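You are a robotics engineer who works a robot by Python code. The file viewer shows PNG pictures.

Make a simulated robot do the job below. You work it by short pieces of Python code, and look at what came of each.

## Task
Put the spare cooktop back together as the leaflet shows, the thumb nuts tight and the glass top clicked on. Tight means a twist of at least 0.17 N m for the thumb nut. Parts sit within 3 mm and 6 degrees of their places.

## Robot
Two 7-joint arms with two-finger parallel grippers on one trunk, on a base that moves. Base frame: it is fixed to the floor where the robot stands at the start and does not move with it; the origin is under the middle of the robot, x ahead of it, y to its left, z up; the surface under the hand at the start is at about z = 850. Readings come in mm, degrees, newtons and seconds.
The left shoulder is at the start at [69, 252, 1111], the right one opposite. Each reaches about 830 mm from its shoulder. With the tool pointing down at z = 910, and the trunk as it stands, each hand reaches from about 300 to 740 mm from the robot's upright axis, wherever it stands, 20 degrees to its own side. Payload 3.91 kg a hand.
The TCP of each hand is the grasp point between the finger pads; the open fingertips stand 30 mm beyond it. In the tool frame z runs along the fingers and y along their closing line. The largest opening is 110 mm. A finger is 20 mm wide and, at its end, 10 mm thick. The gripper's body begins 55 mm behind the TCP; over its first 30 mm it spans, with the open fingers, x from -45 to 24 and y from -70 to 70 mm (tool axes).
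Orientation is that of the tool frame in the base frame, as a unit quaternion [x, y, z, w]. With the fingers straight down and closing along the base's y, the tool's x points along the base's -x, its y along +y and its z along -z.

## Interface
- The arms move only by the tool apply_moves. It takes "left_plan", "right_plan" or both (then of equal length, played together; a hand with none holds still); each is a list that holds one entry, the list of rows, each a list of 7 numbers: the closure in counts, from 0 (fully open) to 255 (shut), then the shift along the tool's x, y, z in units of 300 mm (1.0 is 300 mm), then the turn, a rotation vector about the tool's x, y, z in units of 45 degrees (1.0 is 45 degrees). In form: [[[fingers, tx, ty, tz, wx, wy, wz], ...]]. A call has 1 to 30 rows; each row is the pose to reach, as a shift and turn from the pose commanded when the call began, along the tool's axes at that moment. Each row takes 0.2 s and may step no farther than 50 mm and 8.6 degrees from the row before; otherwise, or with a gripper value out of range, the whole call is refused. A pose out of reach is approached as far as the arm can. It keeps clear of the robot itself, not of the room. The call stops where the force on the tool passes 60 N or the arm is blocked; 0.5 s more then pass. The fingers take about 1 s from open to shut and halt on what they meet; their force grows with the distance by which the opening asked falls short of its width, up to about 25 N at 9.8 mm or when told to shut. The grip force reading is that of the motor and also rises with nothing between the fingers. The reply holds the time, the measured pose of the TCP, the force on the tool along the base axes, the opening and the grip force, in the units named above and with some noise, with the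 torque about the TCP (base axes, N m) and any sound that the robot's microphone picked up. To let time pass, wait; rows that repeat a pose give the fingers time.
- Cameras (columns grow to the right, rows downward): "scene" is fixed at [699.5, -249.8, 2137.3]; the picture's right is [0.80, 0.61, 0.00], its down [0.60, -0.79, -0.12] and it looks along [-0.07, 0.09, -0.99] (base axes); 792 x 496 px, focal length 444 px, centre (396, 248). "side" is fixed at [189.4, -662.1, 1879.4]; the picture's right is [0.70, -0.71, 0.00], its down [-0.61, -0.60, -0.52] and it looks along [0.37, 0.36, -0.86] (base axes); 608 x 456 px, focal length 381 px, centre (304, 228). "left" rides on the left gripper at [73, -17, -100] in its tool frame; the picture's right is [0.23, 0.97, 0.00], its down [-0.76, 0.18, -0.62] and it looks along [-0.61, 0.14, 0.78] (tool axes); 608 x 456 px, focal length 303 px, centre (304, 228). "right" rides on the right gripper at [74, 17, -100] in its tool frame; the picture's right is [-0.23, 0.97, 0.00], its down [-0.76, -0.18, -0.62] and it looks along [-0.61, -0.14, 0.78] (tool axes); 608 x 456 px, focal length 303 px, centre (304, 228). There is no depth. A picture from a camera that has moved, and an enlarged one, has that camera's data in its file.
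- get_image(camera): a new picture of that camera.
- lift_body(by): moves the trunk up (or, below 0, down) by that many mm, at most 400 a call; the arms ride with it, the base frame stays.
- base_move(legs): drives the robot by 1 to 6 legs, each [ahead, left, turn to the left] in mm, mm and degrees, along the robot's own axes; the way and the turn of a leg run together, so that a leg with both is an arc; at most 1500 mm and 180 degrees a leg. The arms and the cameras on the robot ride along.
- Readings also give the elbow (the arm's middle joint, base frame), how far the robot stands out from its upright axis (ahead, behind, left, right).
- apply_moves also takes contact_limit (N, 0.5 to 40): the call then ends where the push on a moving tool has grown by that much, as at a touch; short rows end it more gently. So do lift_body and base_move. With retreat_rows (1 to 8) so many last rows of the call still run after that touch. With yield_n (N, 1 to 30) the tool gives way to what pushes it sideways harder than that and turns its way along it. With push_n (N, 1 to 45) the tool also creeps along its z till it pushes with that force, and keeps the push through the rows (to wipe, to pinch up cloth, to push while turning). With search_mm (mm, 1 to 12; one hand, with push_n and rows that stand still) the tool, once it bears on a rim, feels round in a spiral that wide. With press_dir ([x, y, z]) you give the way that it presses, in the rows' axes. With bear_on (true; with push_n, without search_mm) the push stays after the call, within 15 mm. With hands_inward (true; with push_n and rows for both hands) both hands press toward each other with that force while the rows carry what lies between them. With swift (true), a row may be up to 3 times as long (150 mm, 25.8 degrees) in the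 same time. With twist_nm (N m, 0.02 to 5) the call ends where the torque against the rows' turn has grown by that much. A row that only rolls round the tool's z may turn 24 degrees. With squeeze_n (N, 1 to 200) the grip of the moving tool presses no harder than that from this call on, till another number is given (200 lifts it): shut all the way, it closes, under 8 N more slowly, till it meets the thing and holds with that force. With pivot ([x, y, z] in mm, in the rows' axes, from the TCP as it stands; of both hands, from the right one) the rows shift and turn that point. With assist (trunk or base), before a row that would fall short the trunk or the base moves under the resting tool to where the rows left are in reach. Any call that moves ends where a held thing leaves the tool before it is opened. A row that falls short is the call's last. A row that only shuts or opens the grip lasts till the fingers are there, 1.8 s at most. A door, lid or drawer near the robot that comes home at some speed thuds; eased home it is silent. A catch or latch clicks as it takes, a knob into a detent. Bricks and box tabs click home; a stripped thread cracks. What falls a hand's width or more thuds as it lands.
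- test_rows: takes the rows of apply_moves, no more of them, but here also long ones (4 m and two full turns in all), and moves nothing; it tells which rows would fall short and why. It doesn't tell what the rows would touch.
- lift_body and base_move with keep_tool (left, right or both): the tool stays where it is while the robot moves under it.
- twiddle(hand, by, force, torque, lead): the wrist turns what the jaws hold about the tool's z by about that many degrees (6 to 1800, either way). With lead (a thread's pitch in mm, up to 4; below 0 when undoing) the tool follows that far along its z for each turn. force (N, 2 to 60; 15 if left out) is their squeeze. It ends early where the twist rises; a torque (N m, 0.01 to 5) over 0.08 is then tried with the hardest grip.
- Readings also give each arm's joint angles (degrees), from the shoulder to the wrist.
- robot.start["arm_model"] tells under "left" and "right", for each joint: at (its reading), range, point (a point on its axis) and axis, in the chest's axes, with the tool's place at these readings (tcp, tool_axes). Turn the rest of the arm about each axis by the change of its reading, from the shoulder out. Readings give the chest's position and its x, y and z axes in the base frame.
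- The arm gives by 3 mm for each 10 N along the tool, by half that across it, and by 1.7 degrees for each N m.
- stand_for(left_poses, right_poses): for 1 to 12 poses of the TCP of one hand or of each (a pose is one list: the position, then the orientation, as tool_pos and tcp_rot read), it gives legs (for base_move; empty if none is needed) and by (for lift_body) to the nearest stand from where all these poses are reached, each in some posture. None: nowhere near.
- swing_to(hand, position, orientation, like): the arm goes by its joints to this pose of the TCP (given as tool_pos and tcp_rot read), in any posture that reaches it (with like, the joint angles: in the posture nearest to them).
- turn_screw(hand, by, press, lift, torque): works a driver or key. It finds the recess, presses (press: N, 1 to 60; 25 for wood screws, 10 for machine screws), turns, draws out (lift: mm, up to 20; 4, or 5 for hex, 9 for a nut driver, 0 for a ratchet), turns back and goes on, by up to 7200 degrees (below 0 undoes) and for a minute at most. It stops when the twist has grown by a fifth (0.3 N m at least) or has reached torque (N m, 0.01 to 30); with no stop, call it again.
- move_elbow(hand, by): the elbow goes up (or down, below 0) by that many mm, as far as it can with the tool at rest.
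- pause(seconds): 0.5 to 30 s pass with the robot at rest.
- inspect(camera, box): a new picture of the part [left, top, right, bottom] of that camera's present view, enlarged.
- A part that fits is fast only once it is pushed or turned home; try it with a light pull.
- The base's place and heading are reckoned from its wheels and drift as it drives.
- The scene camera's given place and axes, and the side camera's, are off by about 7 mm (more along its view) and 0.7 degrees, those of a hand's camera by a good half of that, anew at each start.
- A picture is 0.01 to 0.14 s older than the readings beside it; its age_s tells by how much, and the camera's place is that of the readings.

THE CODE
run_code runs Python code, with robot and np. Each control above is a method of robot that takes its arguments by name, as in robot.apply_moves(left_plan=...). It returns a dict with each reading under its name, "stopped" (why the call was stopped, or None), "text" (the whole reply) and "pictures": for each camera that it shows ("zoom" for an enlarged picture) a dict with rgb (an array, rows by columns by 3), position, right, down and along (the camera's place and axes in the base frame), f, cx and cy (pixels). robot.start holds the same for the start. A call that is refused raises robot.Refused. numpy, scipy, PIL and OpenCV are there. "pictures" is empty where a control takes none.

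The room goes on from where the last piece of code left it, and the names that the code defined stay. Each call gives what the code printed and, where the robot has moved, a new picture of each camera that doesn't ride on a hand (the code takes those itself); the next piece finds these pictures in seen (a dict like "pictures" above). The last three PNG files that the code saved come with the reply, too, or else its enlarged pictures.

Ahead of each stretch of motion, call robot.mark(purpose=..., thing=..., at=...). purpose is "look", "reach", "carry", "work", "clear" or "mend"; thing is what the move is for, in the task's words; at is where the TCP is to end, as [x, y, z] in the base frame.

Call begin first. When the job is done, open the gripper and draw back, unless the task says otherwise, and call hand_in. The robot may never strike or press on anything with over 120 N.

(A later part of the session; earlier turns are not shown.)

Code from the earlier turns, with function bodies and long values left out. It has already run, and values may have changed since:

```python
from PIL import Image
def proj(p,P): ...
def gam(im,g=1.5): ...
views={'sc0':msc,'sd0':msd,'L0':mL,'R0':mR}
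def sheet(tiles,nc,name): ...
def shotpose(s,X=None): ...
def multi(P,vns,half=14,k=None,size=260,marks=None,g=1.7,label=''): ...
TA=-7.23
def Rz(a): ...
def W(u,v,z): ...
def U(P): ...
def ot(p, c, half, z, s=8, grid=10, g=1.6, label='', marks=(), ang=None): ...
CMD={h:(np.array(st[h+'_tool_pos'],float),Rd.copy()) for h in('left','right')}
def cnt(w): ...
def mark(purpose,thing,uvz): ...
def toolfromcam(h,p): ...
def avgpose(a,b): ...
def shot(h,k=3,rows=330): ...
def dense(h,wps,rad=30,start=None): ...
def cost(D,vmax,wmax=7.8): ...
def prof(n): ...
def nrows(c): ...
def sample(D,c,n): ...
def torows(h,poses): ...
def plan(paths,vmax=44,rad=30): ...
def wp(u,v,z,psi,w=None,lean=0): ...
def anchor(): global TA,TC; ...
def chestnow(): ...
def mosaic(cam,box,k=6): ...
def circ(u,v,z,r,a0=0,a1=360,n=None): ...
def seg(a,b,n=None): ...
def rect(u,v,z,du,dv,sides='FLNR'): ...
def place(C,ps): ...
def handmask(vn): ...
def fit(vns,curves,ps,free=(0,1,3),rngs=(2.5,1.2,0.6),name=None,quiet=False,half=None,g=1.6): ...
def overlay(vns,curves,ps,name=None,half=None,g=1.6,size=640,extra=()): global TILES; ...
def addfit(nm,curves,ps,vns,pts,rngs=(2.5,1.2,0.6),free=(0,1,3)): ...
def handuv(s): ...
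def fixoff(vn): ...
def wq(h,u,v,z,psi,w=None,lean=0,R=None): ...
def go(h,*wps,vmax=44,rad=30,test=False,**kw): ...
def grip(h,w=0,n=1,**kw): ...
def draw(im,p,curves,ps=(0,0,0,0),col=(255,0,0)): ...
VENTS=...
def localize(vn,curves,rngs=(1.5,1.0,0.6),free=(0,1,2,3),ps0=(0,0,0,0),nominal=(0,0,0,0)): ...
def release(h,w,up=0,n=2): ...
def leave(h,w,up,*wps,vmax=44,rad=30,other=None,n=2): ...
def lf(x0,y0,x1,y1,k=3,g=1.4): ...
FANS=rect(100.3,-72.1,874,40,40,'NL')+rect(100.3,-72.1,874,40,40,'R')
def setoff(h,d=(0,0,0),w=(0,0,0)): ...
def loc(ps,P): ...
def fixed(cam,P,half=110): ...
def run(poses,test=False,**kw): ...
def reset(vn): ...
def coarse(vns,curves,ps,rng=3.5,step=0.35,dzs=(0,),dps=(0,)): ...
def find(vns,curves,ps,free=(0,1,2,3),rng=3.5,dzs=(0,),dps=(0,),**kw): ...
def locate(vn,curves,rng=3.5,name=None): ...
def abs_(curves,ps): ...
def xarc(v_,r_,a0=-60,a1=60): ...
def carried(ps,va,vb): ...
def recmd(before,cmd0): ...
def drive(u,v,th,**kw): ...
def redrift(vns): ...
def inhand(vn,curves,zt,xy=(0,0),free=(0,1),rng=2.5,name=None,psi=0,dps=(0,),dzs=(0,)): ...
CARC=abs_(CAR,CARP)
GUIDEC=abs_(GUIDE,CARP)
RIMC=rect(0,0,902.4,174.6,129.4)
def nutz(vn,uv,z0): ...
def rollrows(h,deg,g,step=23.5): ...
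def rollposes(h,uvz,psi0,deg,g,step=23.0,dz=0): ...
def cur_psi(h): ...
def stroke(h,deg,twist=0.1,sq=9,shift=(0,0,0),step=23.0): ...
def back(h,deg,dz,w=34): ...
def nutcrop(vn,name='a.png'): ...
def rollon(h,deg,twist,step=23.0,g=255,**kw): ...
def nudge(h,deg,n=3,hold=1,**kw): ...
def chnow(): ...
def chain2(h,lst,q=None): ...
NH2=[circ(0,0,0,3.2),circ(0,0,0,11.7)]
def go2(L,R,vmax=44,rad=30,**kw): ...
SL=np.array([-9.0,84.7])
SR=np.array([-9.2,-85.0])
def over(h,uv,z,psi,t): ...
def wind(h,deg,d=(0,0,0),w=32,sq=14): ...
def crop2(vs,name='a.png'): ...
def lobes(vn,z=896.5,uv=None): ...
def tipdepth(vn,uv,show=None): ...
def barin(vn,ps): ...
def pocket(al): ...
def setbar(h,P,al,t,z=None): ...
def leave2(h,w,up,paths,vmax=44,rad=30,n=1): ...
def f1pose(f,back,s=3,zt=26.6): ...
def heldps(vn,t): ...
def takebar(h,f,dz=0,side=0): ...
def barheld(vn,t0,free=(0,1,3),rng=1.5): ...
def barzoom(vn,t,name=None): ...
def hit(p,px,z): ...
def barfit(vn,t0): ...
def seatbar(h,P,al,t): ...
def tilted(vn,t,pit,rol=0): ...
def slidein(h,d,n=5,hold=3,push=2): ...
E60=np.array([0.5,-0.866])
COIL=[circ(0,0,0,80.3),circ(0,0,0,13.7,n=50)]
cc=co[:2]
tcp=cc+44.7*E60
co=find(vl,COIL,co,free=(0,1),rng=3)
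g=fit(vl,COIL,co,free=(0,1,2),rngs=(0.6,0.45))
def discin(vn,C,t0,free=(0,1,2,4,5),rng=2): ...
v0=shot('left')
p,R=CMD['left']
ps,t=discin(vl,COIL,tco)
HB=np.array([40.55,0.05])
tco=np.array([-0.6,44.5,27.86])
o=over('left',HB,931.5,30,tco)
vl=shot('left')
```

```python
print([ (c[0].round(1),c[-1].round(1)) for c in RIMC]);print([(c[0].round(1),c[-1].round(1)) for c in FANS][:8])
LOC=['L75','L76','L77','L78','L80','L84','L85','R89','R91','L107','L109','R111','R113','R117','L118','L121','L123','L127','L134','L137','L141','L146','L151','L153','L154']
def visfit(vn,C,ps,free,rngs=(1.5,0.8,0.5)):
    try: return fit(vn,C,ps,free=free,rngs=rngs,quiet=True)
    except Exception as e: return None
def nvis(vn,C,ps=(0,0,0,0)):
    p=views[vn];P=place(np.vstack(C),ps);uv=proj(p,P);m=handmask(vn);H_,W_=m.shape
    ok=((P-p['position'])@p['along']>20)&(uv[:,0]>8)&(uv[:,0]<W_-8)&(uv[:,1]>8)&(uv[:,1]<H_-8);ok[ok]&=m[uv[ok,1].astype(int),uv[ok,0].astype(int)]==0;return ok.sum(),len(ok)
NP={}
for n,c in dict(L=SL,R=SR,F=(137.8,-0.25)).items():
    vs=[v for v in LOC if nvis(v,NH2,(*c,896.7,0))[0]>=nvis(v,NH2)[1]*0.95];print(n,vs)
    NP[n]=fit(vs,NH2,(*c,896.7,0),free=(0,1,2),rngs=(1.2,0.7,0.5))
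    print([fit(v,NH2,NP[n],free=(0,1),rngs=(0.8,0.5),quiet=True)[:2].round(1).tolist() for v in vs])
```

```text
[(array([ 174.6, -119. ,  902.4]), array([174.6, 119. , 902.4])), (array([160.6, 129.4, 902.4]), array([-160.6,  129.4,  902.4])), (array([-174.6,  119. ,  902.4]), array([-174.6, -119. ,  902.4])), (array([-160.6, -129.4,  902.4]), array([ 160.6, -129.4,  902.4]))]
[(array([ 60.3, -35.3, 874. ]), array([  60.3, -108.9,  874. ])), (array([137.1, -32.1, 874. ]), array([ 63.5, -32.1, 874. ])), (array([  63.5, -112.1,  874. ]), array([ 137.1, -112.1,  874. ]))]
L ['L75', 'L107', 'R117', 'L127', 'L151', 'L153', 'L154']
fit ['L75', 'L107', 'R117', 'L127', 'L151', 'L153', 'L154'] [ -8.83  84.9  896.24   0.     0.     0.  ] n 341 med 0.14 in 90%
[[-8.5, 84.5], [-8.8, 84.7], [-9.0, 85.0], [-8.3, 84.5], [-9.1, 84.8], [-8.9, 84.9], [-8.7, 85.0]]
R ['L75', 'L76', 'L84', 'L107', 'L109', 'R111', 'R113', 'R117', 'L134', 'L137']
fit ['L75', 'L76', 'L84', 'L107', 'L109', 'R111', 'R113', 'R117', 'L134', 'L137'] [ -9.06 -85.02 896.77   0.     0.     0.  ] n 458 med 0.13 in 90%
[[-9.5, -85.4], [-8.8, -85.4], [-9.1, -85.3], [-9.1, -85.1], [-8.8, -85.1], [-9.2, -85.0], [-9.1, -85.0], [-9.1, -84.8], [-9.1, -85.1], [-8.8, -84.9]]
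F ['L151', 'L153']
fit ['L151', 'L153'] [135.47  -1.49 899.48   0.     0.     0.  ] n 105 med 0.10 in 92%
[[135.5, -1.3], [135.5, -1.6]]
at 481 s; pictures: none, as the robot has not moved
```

```python
NP['F']=fit(['L151','L153','L134','L137'],NH2,(137.8,-0.2,896.5,0),free=(0,1),rngs=(1.2,0.7,0.5))
names='FLNR';RIM2=[]
for n,c in zip(names,RIMC):
    ax=0 if n in'FN' else 1
    vs=[v for v in LOC if nvis(v,[c])[0]>=25];res=[]
    for v in vs:
        f=visfit(v,[c],(0,0,0,0),(ax,),(1.2,0.7,0.5))
        if f is not None: res.append((v,round(f[ax],2),U(views[v]['position'])[ax].round(0)))
    print(n,res)
```

```text
fit ['L151', 'L153', 'L134', 'L137'] [138.23  -0.91 896.5    0.     0.     0.  ] n 156 med 0.12 in 91%
F [('L123', np.float64(0.06), np.float64(62.0)), ('L127', np.float64(0.59), np.float64(185.0)), ('L141', np.float64(0.1), np.float64(14.0)), ('L146', np.float64(0.06), np.float64(15.0)), ('L154', np.float64(0.13), np.float64(46.0))]
L [('L75', np.float64(0.03), np.float64(99.0)), ('L76', np.float64(0.02), np.float64(99.0)), ('L77', np.float64(0.03), np.float64(98.0)), ('L78', np.float64(0.09), np.float64(119.0)), ('L80', np.float64(0.05), np.float64(119.0)), ('L84', np.float64(0.04), np.float64(106.0)), ('L85', np.float64(0.05), np.float64(78.0)), ('L107', np.float64(-0.0), np.float64(1.0)), ('R117', np.float64(0.1), np.float64(-55.0)), ('L123', np.float64(0.02), np.float64(-15.0)), ('L127', np.float64(-0.19), np.float64(-9.0)), ('L151', np.float64(0.03), np.float64(-21.0)), ('L153', np.float64(-0.01), np.float64(-22.0)), ('L154', np.float64(-0.07), np.float64(-21.0))]
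N [('R89', np.float64(-0.11), np.float64(32.0)), ('R91', np.float64(-0.09), np.float64(34.0)), ('L123', np.float64(0.28), np.float64(62.0))]
R [('R89', np.float64(-1.07), np.float64(-17.0)), ('R91', np.float64(-0.1), np.float64(-18.0)), ('L107', np.float64(-0.22), np.float64(1.0)), ('R111', np.float64(-0.9), np.float64(-49.0)), ('R113', np.float64(-1.01), np.float64(-49.0)), ('R117', np.float64(-0.36), np.float64(-55.0)), ('L134', np.float64(-0.63), np.float64(-123.0)), ('L137', np.float64(-0.69), np.float64(-124.0)), ('L141', np.float64(-0.74), np.float64(-1.0)), ('L146', np.float64(-1.07), np.float64(0.0))]
at 481 s; pictures: none, as the robot has not moved
```

```python
RIM2=[RIMC[0]+[0.1,0,0],RIMC[1],RIMC[2],RIMC[3]+[0,-0.75,0]]
NUTS=abs_(NH2,(-8.9,84.85,896.4,0))+abs_(NH2,(-9.05,-85.05,896.7,0))+abs_(NH2,(138.0,-0.6,896.5,0))
ALL2=CARC+GUIDEC+VENTS+RIM2+NUTS
def unhidden(vn,curves,discs,marg=2.5):
    """keep the stretches of the curves that no disc (u,v,z,r) hides from this camera"""
    o=U(views[vn]['position']);out=[]
    for c in curves:
        ok=np.ones(len(c),bool)
        for u,v,z,r in discs:
            t=(z-o[2])/(c[:,2]-o[2]);q=o[:2]+(c[:,:2]-o[:2])*t[:,None];ok&=(np.linalg.norm(q-[u,v],axis=1)>r+marg)|(c[:,2]>z+0.5)
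        i=0
        while i<len(c):
            j=i
            while j<len(c) and ok[j]: j+=1
            if j-i>=3: out.append(c[i:j])
            i=j+1
    return out
CARD=(40.6,0.1,882.1,85)
def locdisc(vn,C,t,r,extra=(),name='a.png'):
    reset(vn);c=heldps(vn,np.r_[t,0]);cur=unhidden(vn,ALL2,[(c[0],c[1],c[2],r),*extra]);cur=unhidden(vn,cur,[CARD],marg=1) if False else cur
    cur=[x for x in cur if x[0,2]>870]+unhidden(vn,[x for x in cur if x[0,2]<=870],[CARD],marg=2)
    locate(vn,cur,3);ps,t2=discin(vn,C,t,free=(0,1),rng=0.9)
    im=draw(gam(views[vn]['rgb'],1.4).copy(),views[vn],cur);draw(im,views[vn],C,ps,(0,255,0));draw(im,views[vn],[circ(*HB,894.9,13.2),circ(*HB,895.9,12.25)],col=(0,255,255))
    Image.fromarray(im).save(name);print('off the hub',(ps[:2]-HB).round(2));return ps,t2
ps,t=locdisc(vl,COIL,tco,80.3)
```

```text
fit ['L159'] [ 0.29 -0.96  0.53  0.02  0.    0.  ] n 296 med 0.08 in 99%
hand left (array([ 62.79, -37.6 , 930.96]), np.float64(29.71), array([ 0.1 , -0.14])) off [ 0.01  0.39 -0.24] [-0.24 -0.1  -0.29]
disc [ 41.24   1.39 902.96  29.71  -0.14  -0.1 ] in tool [-0.6  44.63 27.86] tilt in hand [0. 0.]
off the hub [0.69 1.34]
at 481 s; pictures: a.png
```

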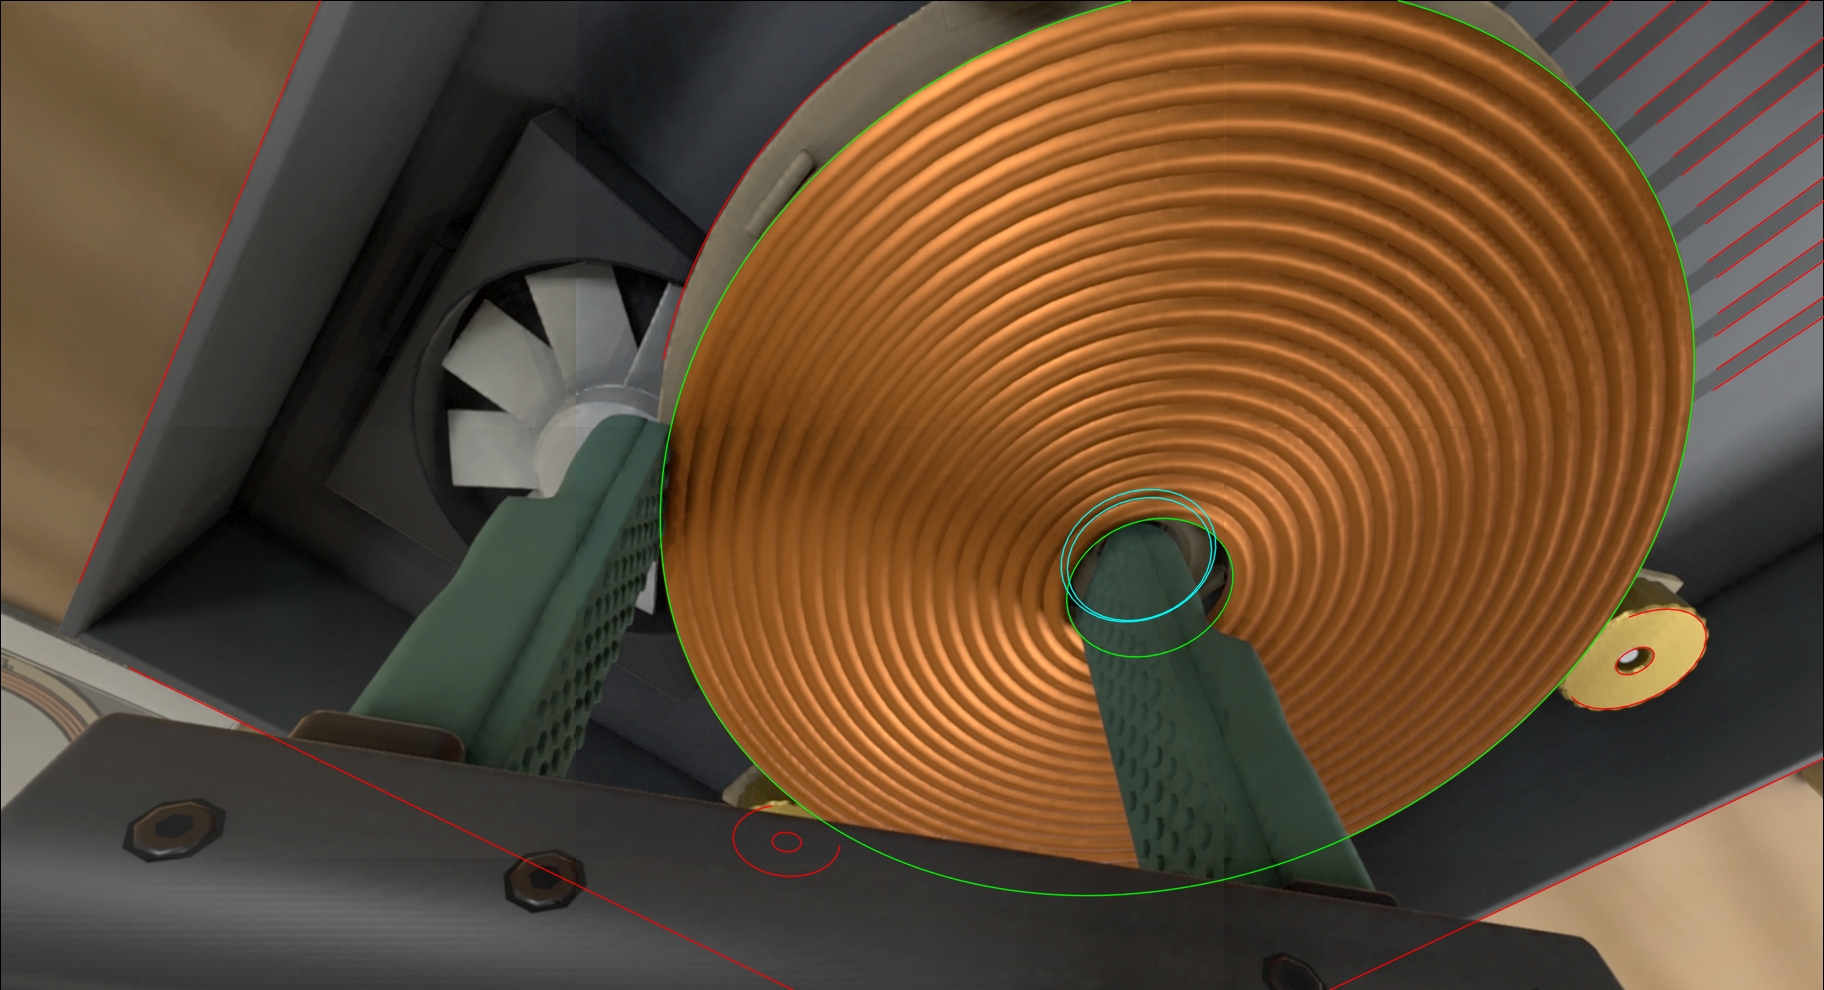

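```python
tco=np.array([-0.6,44.6,27.86])
r=go('left',over('left',HB,927.0,30,tco))
vl=shot('left');ps,t=locdisc(vl,COIL,tco,80.3);Image.open('a.png').crop((900,400,1400,750)).resize((1000,700)).save('a.png')
```

```text
t 482.4 stopped: None ["left joints allow a turn about the tool's z of: [120.0, -220.0]"]
 l uvz [ 64.4 -39.4 928.4] psi 30.3 tilt [-0.   0.1] m-c [ 2.  -0.5  1.2] [-0.1 -0.   0. ] w 69.4 gf 24.8 F [0.8, 0.0, -2.1] T [-0.12, -0.01, 0.01] q [113, 69, -83, 137, -90, 93, -52]
fit ['L160'] [ 1.49 -0.81  1.24  0.01  0.    0.  ] n 296 med 0.09 in 98%
hand left (array([ 63.33, -39.47, 926.79]), np.float64(30.27), array([-0.09,  0.06])) off [ 1.01 -0.21 -0.45] [-0.18 -0.01 -0.02]
disc [ 41.27  -0.53 899.01  30.27   0.06   0.09] in tool [-0.6  44.71 27.86] tilt in hand [0. 0.]
off the hub [ 0.72 -0.58]
at 482 s; pictures: scene, side, a.png
```

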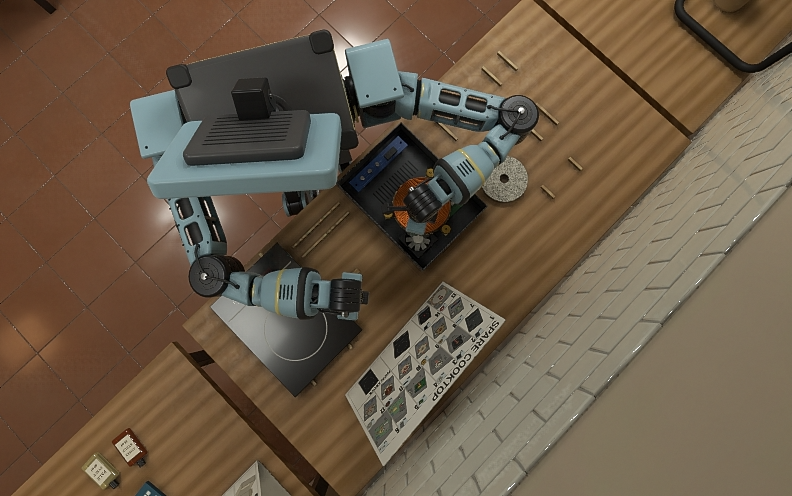

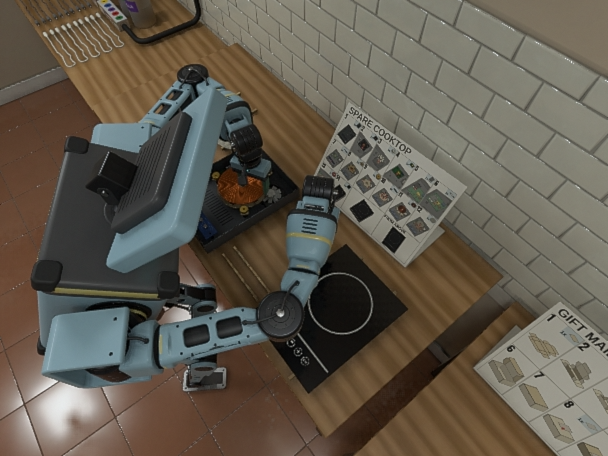

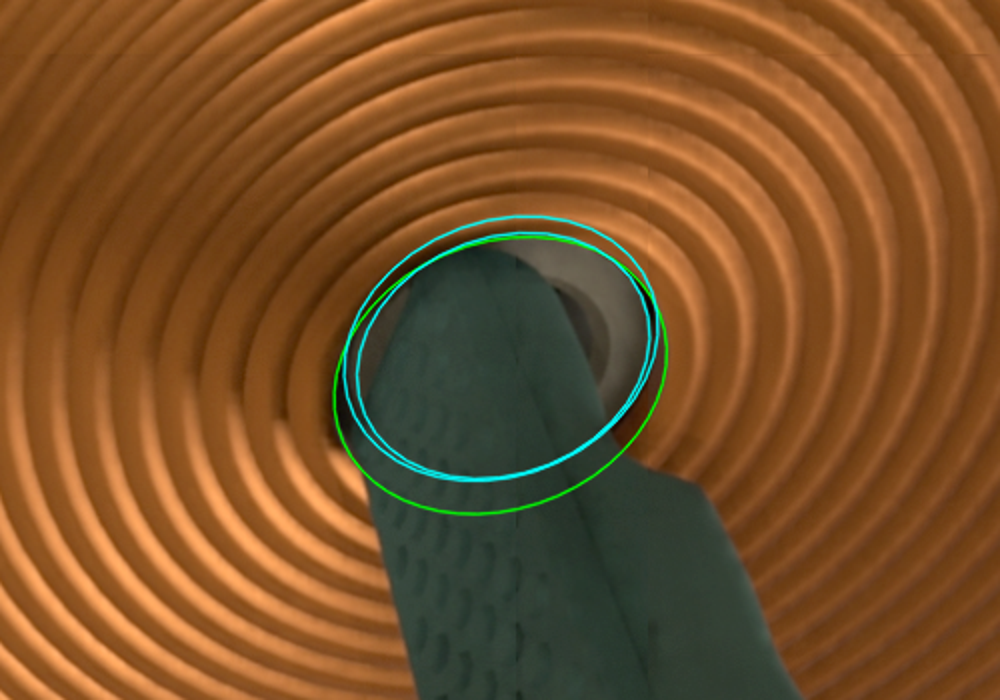

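```python
p,R=CMD['left'];d=Rz(TA)@np.array([-0.55,0.45,-0.6])
r=run({'left':[(p+d,R,255)]})
vl=shot('left');ps,t=locdisc(vl,COIL,tco,80.3);Image.open('a.png').crop((900,400,1400,750)).resize((1000,700)).save('a.png')
```

```text
t 482.7 stopped: None ["left joints allow a turn about the tool's z of: [120.0, -220.0]"]
 l uvz [ 64.9 -39.9 926.2] psi 30.3 tilt [-0.1  0.1] m-c [ 3.  -1.5 -0.4] [-0.2  0.1  0. ] w 69.4 gf 24.8 F [1.7, -1.2, -0.3] T [-0.06, -0.09, -0.1] q [113, 69, -83, 137, -90, 92, -52]
fit ['L161'] [ 1.57 -0.8  -0.39 -0.01  0.    0.  ] n 316 med 0.09 in 98%
hand left (array([ 63.42, -39.09, 926.67]), np.float64(30.24), array([-0.1 ,  0.05])) off [ 1.65 -0.27  0.03] [-0.19  0.   -0.06]
disc [ 41.4   -0.2  898.88  30.24   0.05   0.1 ] in tool [-0.59 44.63 27.86] tilt in hand [0. 0.]
off the hub [ 0.85 -0.25]
at 483 s; pictures: scene, side, a.png
```

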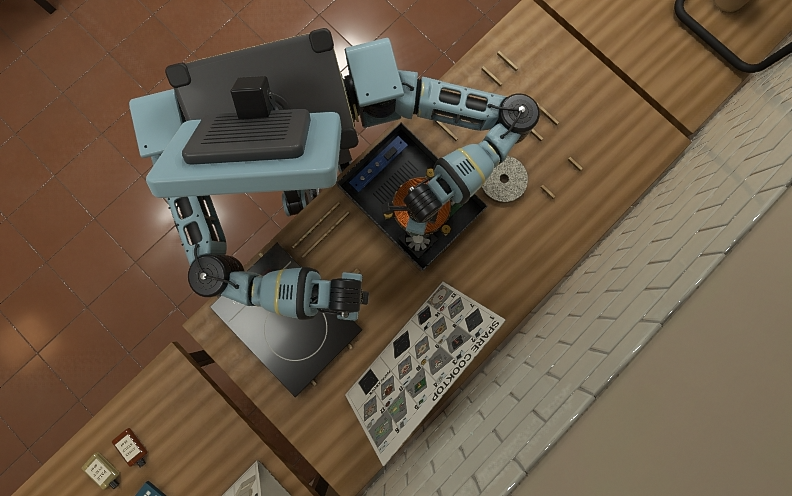

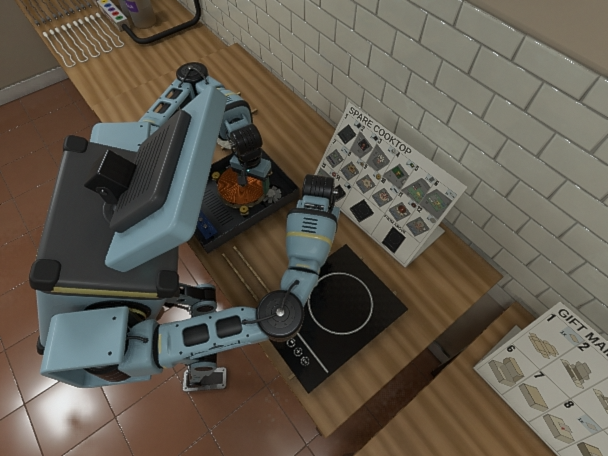

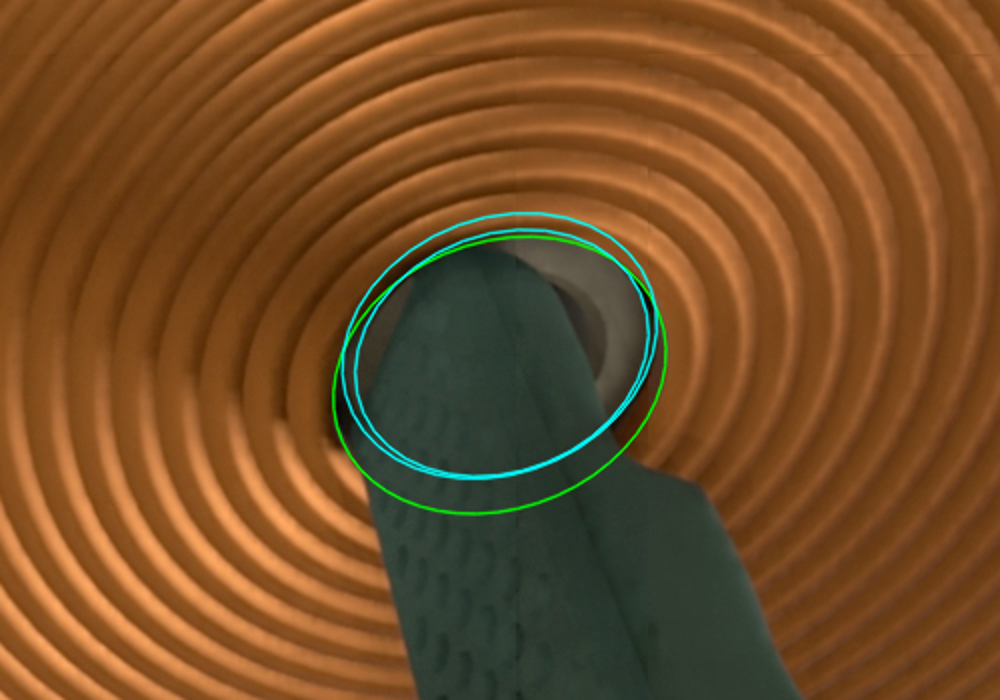

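```python
p,R=CMD['left'];d=Rz(TA)@np.array([-0.5,0.1,0.6])
r=run({'left':[(p+d,R,255)]})
vl=shot('left');ps,t=locdisc(vl,COIL,tco,80.3);Image.open('a.png').crop((900,400,1400,750)).resize((1000,700)).save('a.png')
```

```text
t 483.2 stopped: None ["left joints allow a turn about the tool's z of: [120.0, -220.0]"]
 l uvz [ 63.4 -37.6 927.2] psi 30.3 tilt [-0.1  0.1] m-c [ 2.3  0.9 -0. ] [-0.2  0.1  0. ] w 69.4 gf 25.4 F [0.5, 0.2, -3.1] T [-0.1, -0.04, -0.01] q [113, 69, -83, 137, -90, 92, -52]
fit ['L162'] [1.27 0.2  0.75 0.01 0.   0.  ] n 310 med 0.07 in 99%
hand left (array([ 61.95, -38.79, 926.5 ]), np.float64(30.22), array([-0.2 ,  0.12])) off [ 0.69 -0.06 -0.74] [-0.12  0.1  -0.07]
disc [ 39.89   0.14 898.8   30.22   0.12   0.2 ] in tool [-0.6  44.65 27.86] tilt in hand [0. 0.]
off the hub [-0.66  0.09]
at 483 s; pictures: scene, side, a.png
```

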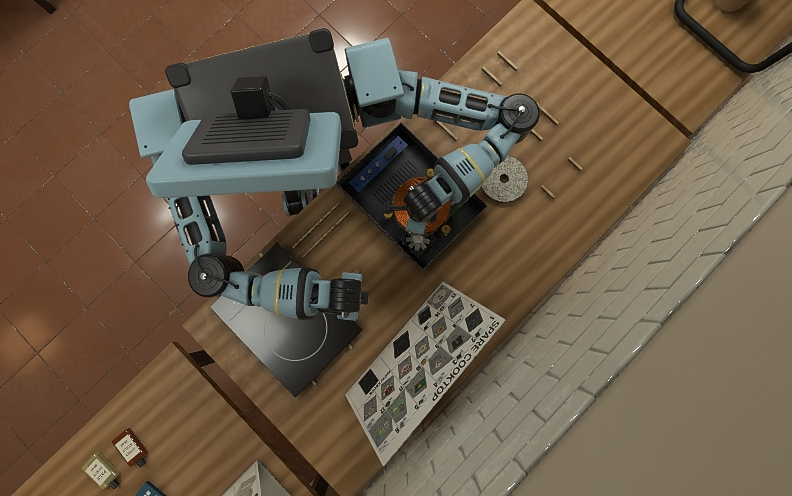

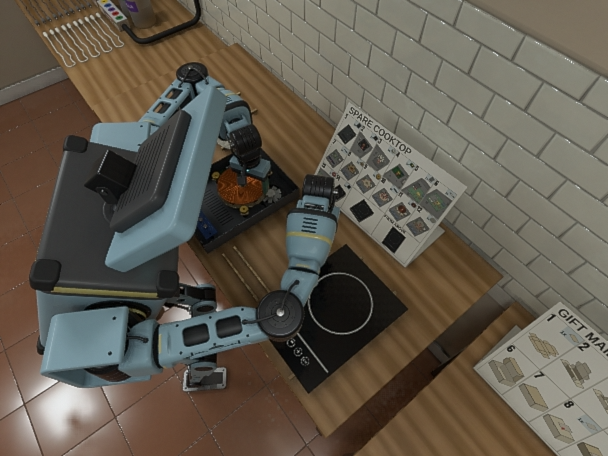

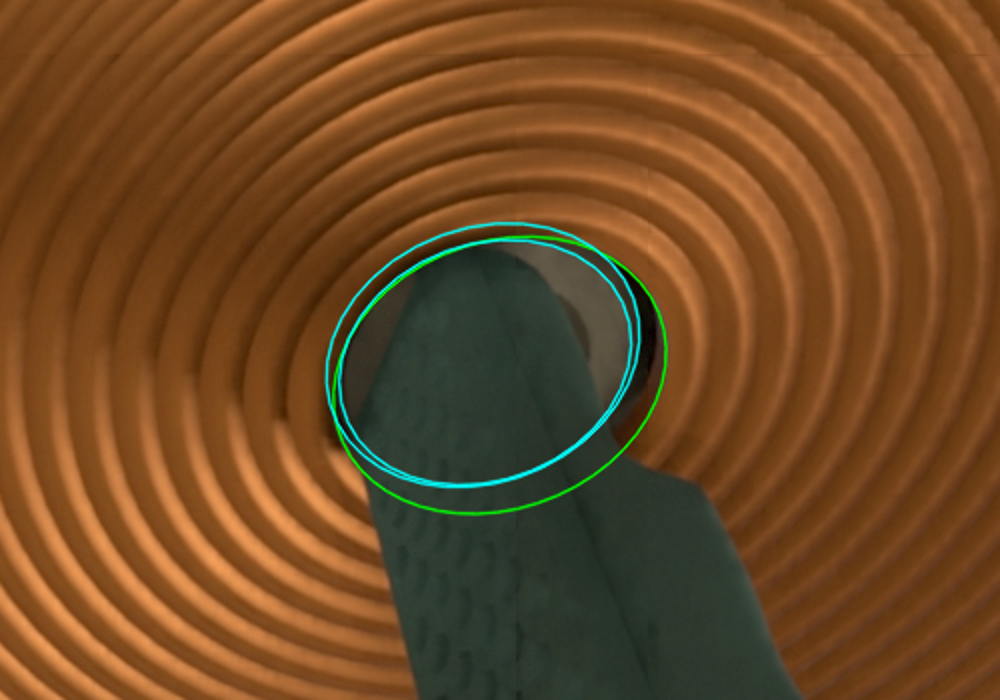

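```python
mark('clear','copper coil',(62,-39,927))
r=grip('left',77)
vl=shot('left');reset(vl)
cur=unhidden(vl,ALL2,[(40.5,0,890,80.3)]);cur=[x for x in cur if x[0,2]>870]+unhidden(vl,[x for x in cur if x[0,2]<=870],[CARD],marg=2);locate(vl,cur,3)
ps=find(vl,COIL[:1],(40.5,0,890,0),free=(0,1,2,4,5),rng=3,dzs=(-2,0,2,4,6))
im=draw(gam(views[vl]['rgb'],1.3).copy(),views[vl],COIL,ps,(0,255,0));Image.fromarray(im).save('a.png')
```

```text
t 483.8 stopped: None ["left joints allow a turn about the tool's z of: [120.0, -220.0]"]
 l uvz [ 63.4 -37.5 927.3] psi 30.3 tilt [-0.1  0.1] m-c [2.3 1.  0.1] [-0.2  0.1  0. ] w 77.3 gf 0.0 F [0.0, 0.1, -0.1] T [0.01, 0.03, -0.02] q [113, 70, -83, 137, -90, 92, -52]
fit ['L163'] [ 1.57  0.55  0.62 -0.09  0.    0.  ] n 349 med 0.09 in 95%
hand left (array([ 61.72, -38.94, 926.72]), np.float64(30.33), array([-0.19,  0.08])) off [ 0.46 -0.21 -0.52] [-0.16  0.09  0.04]
fit ['L163'] [ 40.93   0.73 891.89   0.     0.15  -0.07] n 159 med 0.04 in 99%
at 484 s; pictures: scene, side, a.png
```

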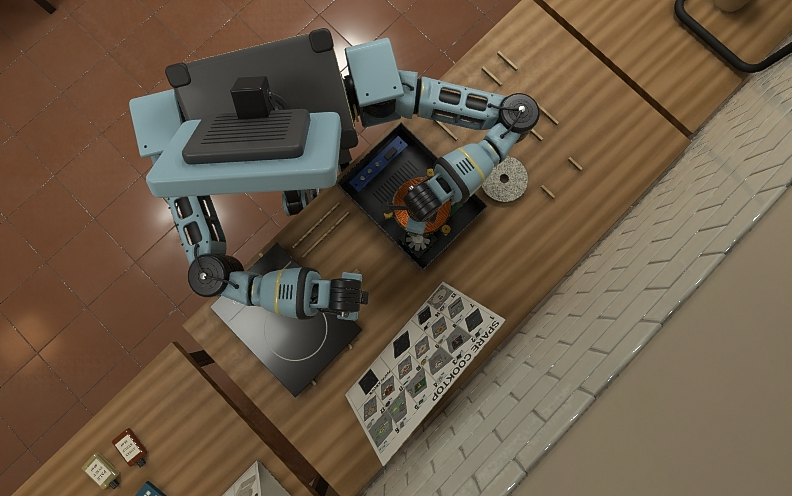

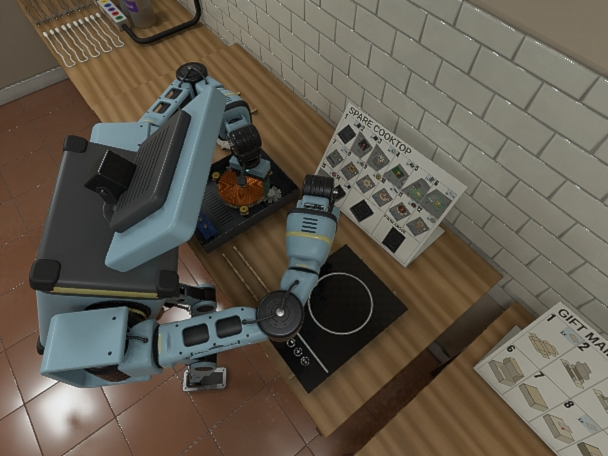

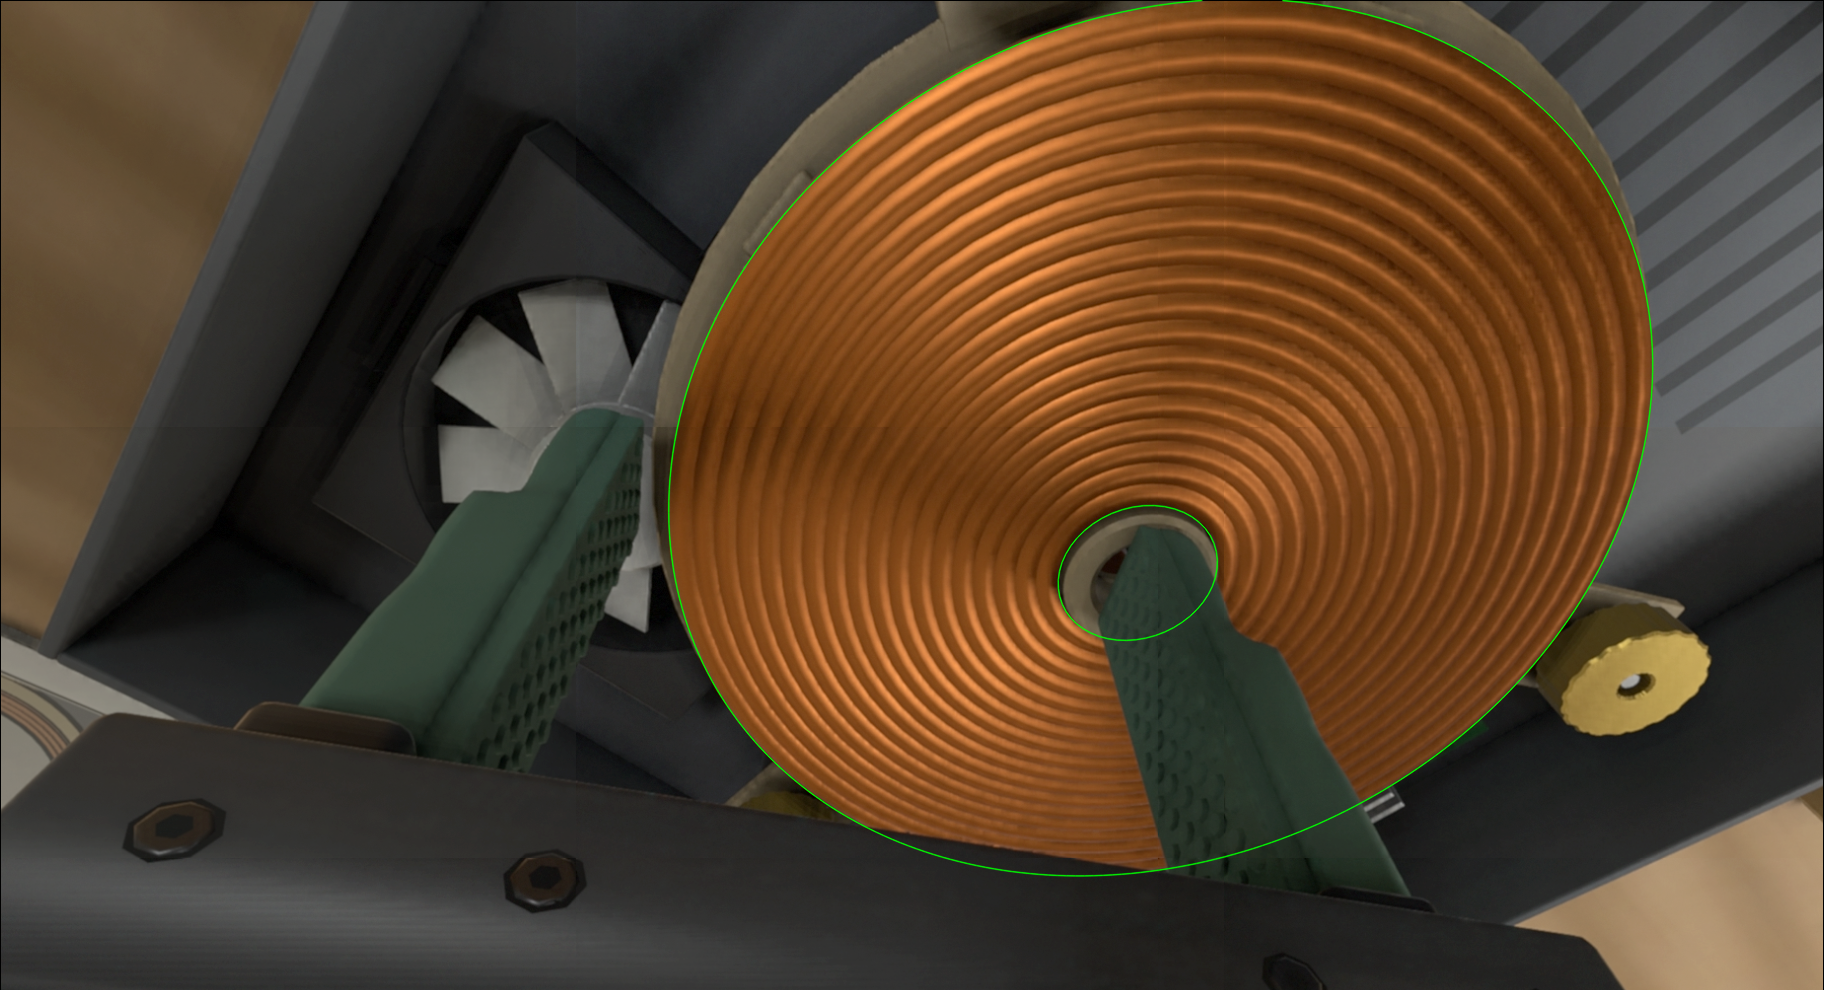

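```python
mc=np.array([151,237.3]);tcp=mc+39.5*E60
mark('reach','mica disc',(*tcp,910));setoff('left',(0.8,-0.8,0),(-0.1,0,0))
r=go('left',(66,-33,962,30,77),(tcp[0]-6,tcp[1]-14,962,30,69),(*tcp,940,30,69),(*tcp,910,30,69),rad=22)
vl=shot('left');fixoff(vl)
MICA=[circ(0,0,0,70),circ(0,0,0,13.75,n=50)]
mi=find(vl,MICA,(*mc,862.4,0),free=(0,1),rng=5);fit(vl,MICA,mi,free=(0,1,2),rngs=(0.6,0.45))
Image.fromarray(draw(gam(views[vl]['rgb'],1.1).copy(),views[vl],MICA,mi)).save('a.png')
```

```text
t 486.2 stopped: None ["left joints allow a turn about the tool's z of: [60.0, -280.0]"]
 l uvz [172.2 203.1 907.9] psi 29.8 tilt [-0.1  0.1] m-c [ 2.1 -1.1 -2.1] [-0.   0.1 -0.2] w 69.1 gf 0.0 F [0.3, 0.4, -0.2] T [0.01, 0.03, -0.01] q [108, 103, -82, 116, -89, 86, -108]
hand left (array([172.9 , 202.35, 908.3 ]), np.float64(29.84), array([-0.16,  0.01])) off [ 2.95 -1.55 -1.7 ] [-0.09  0.16 -0.16]
fit ['L164'] [151.81 234.94 862.4    0.     0.     0.  ] n 221 med 0.08 in 100%
fit ['L164'] [151.81 234.99 862.22   0.     0.     0.  ] n 223 med 0.07 in 99%
at 486 s; pictures: scene, side, a.png
```

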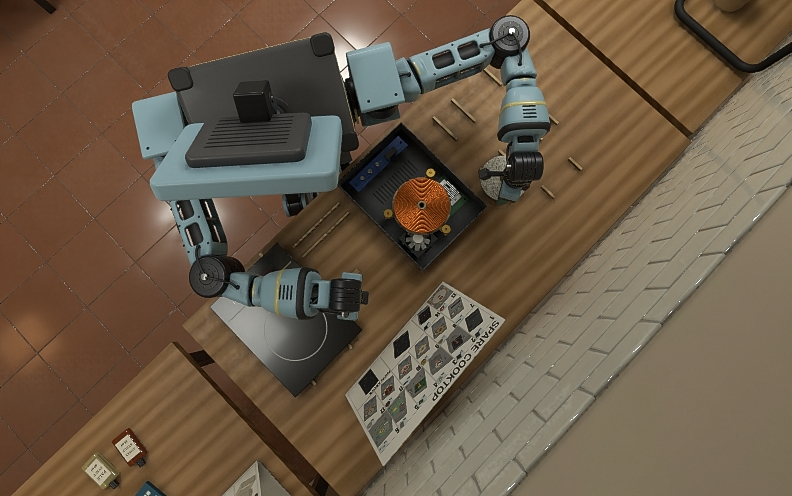

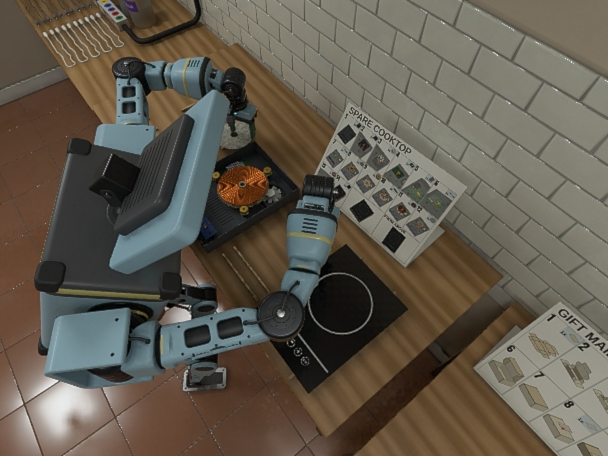

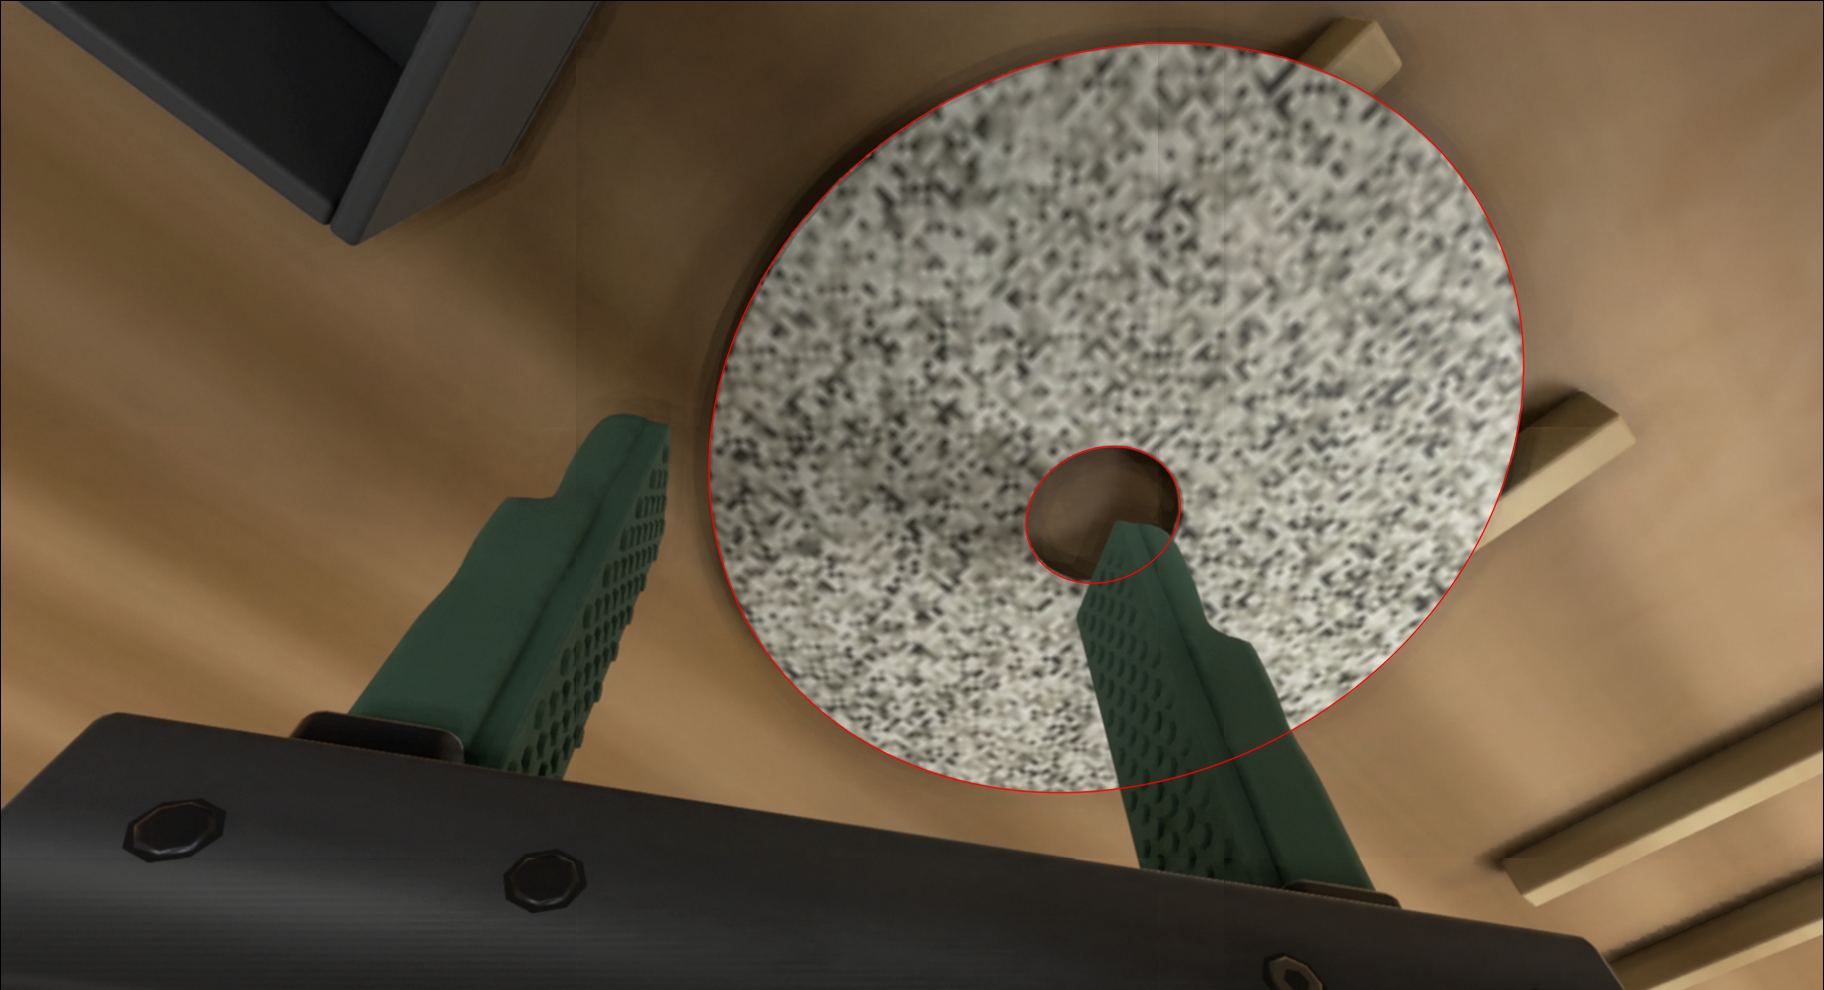

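```python
sc=fixed('scene',W(150,235,860),130)
sheet([ot(vl,(150,235),100,862,s=3.5,grid=20,g=1.2),ot('sc0',(150,235),100,862,s=3.5,grid=20,g=1.2)],2,'a.png')
TILES=[];print([v for v in ('L0','L1','L29','L127','L154','L151','L78','L80') if v in views])
sheet(multi(W(95,200,861),['L0','L78','L80'],half=30,size=500,g=1.2),3,'b.png')
```

```text
['L0', 'L1', 'L29', 'L127', 'L154', 'L151', 'L78', 'L80']
at 486 s; pictures: a.png, b.png
```

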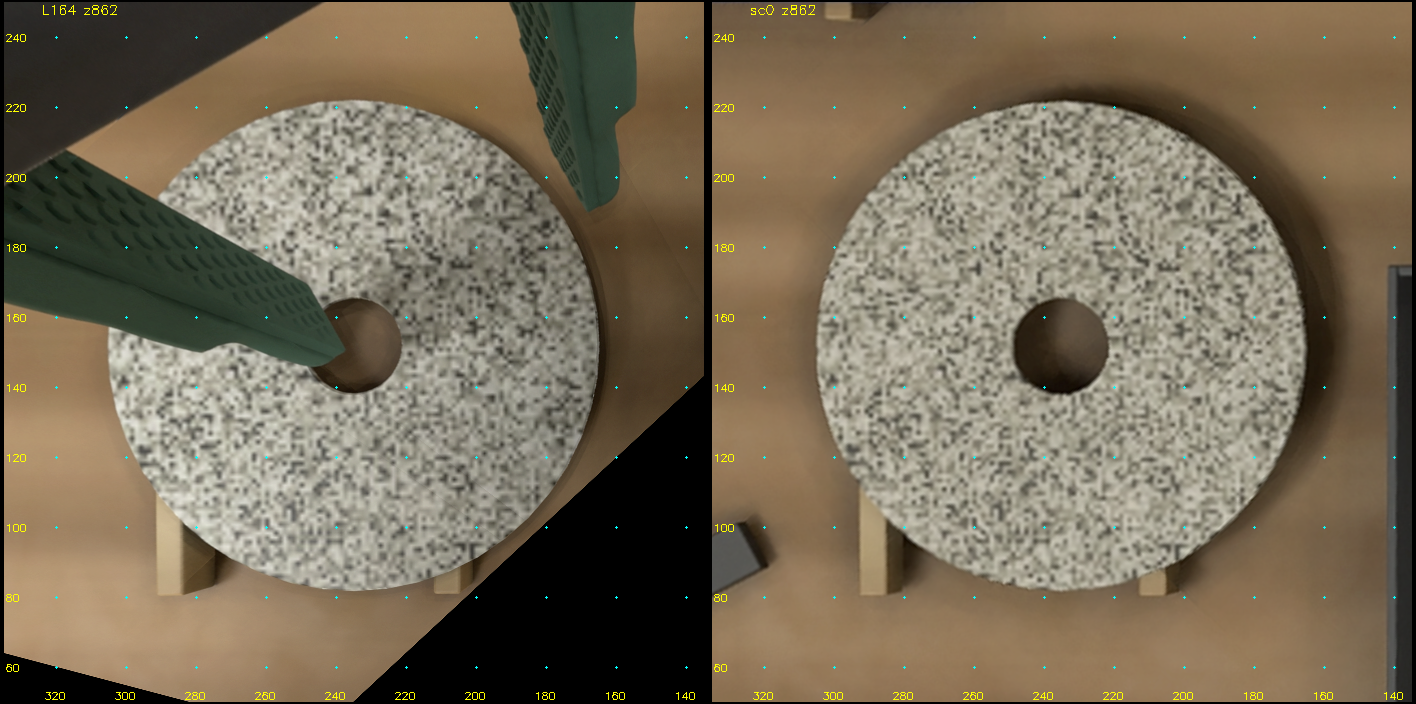

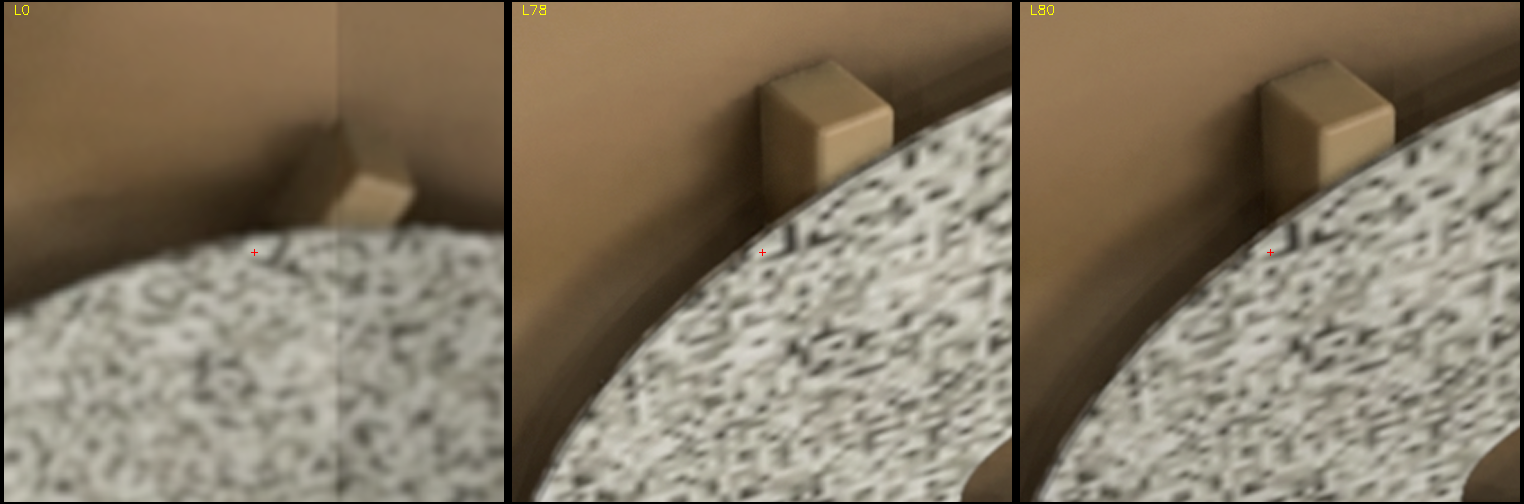

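```python
mc=mi[:2];tcp=mc+39.5*E60
mark('reach','mica disc',(*tcp,890))
r=go('left',(*tcp,898,30),(*tcp,890.2,30),vmax=6,rad=1,contact_limit=3)
vl=shot('left');fixoff(vl);ps,tm=discin(vl,MICA,(0,39.5,27.9),rng=3)
Image.fromarray(draw(gam(views[vl]['rgb'],1.1).copy(),views[vl],MICA,ps)[250:800,450:1450]).save('a.png')
```

```text
t 487.6 stopped: None ["left joints allow a turn about the tool's z of: [60.0, -270.0]"]
 l uvz [170.2 203.2 891.1] psi 30.3 tilt [-0.1 -0. ] m-c [ 1.8  0.7 -0.8] [-0.1  0.3  0.2] w 69.1 gf 0.1 F [-0.3, -0.8, 0.3] T [-0.02, 0.0, 0.0] q [106, 103, -84, 116, -90, 83, -107]
hand left (array([170.16, 201.84, 890.76]), np.float64(30.29), array([-0.05, -0.02])) off [ 1.55 -0.44 -1.15] [-0.11  0.21  0.12]
disc [151.46 235.41 861.95  30.29   0.09   0.13] in tool [-0.81 38.42 28.81] tilt in hand [0.11 0.08]
at 488 s; pictures: scene, side, a.png
```

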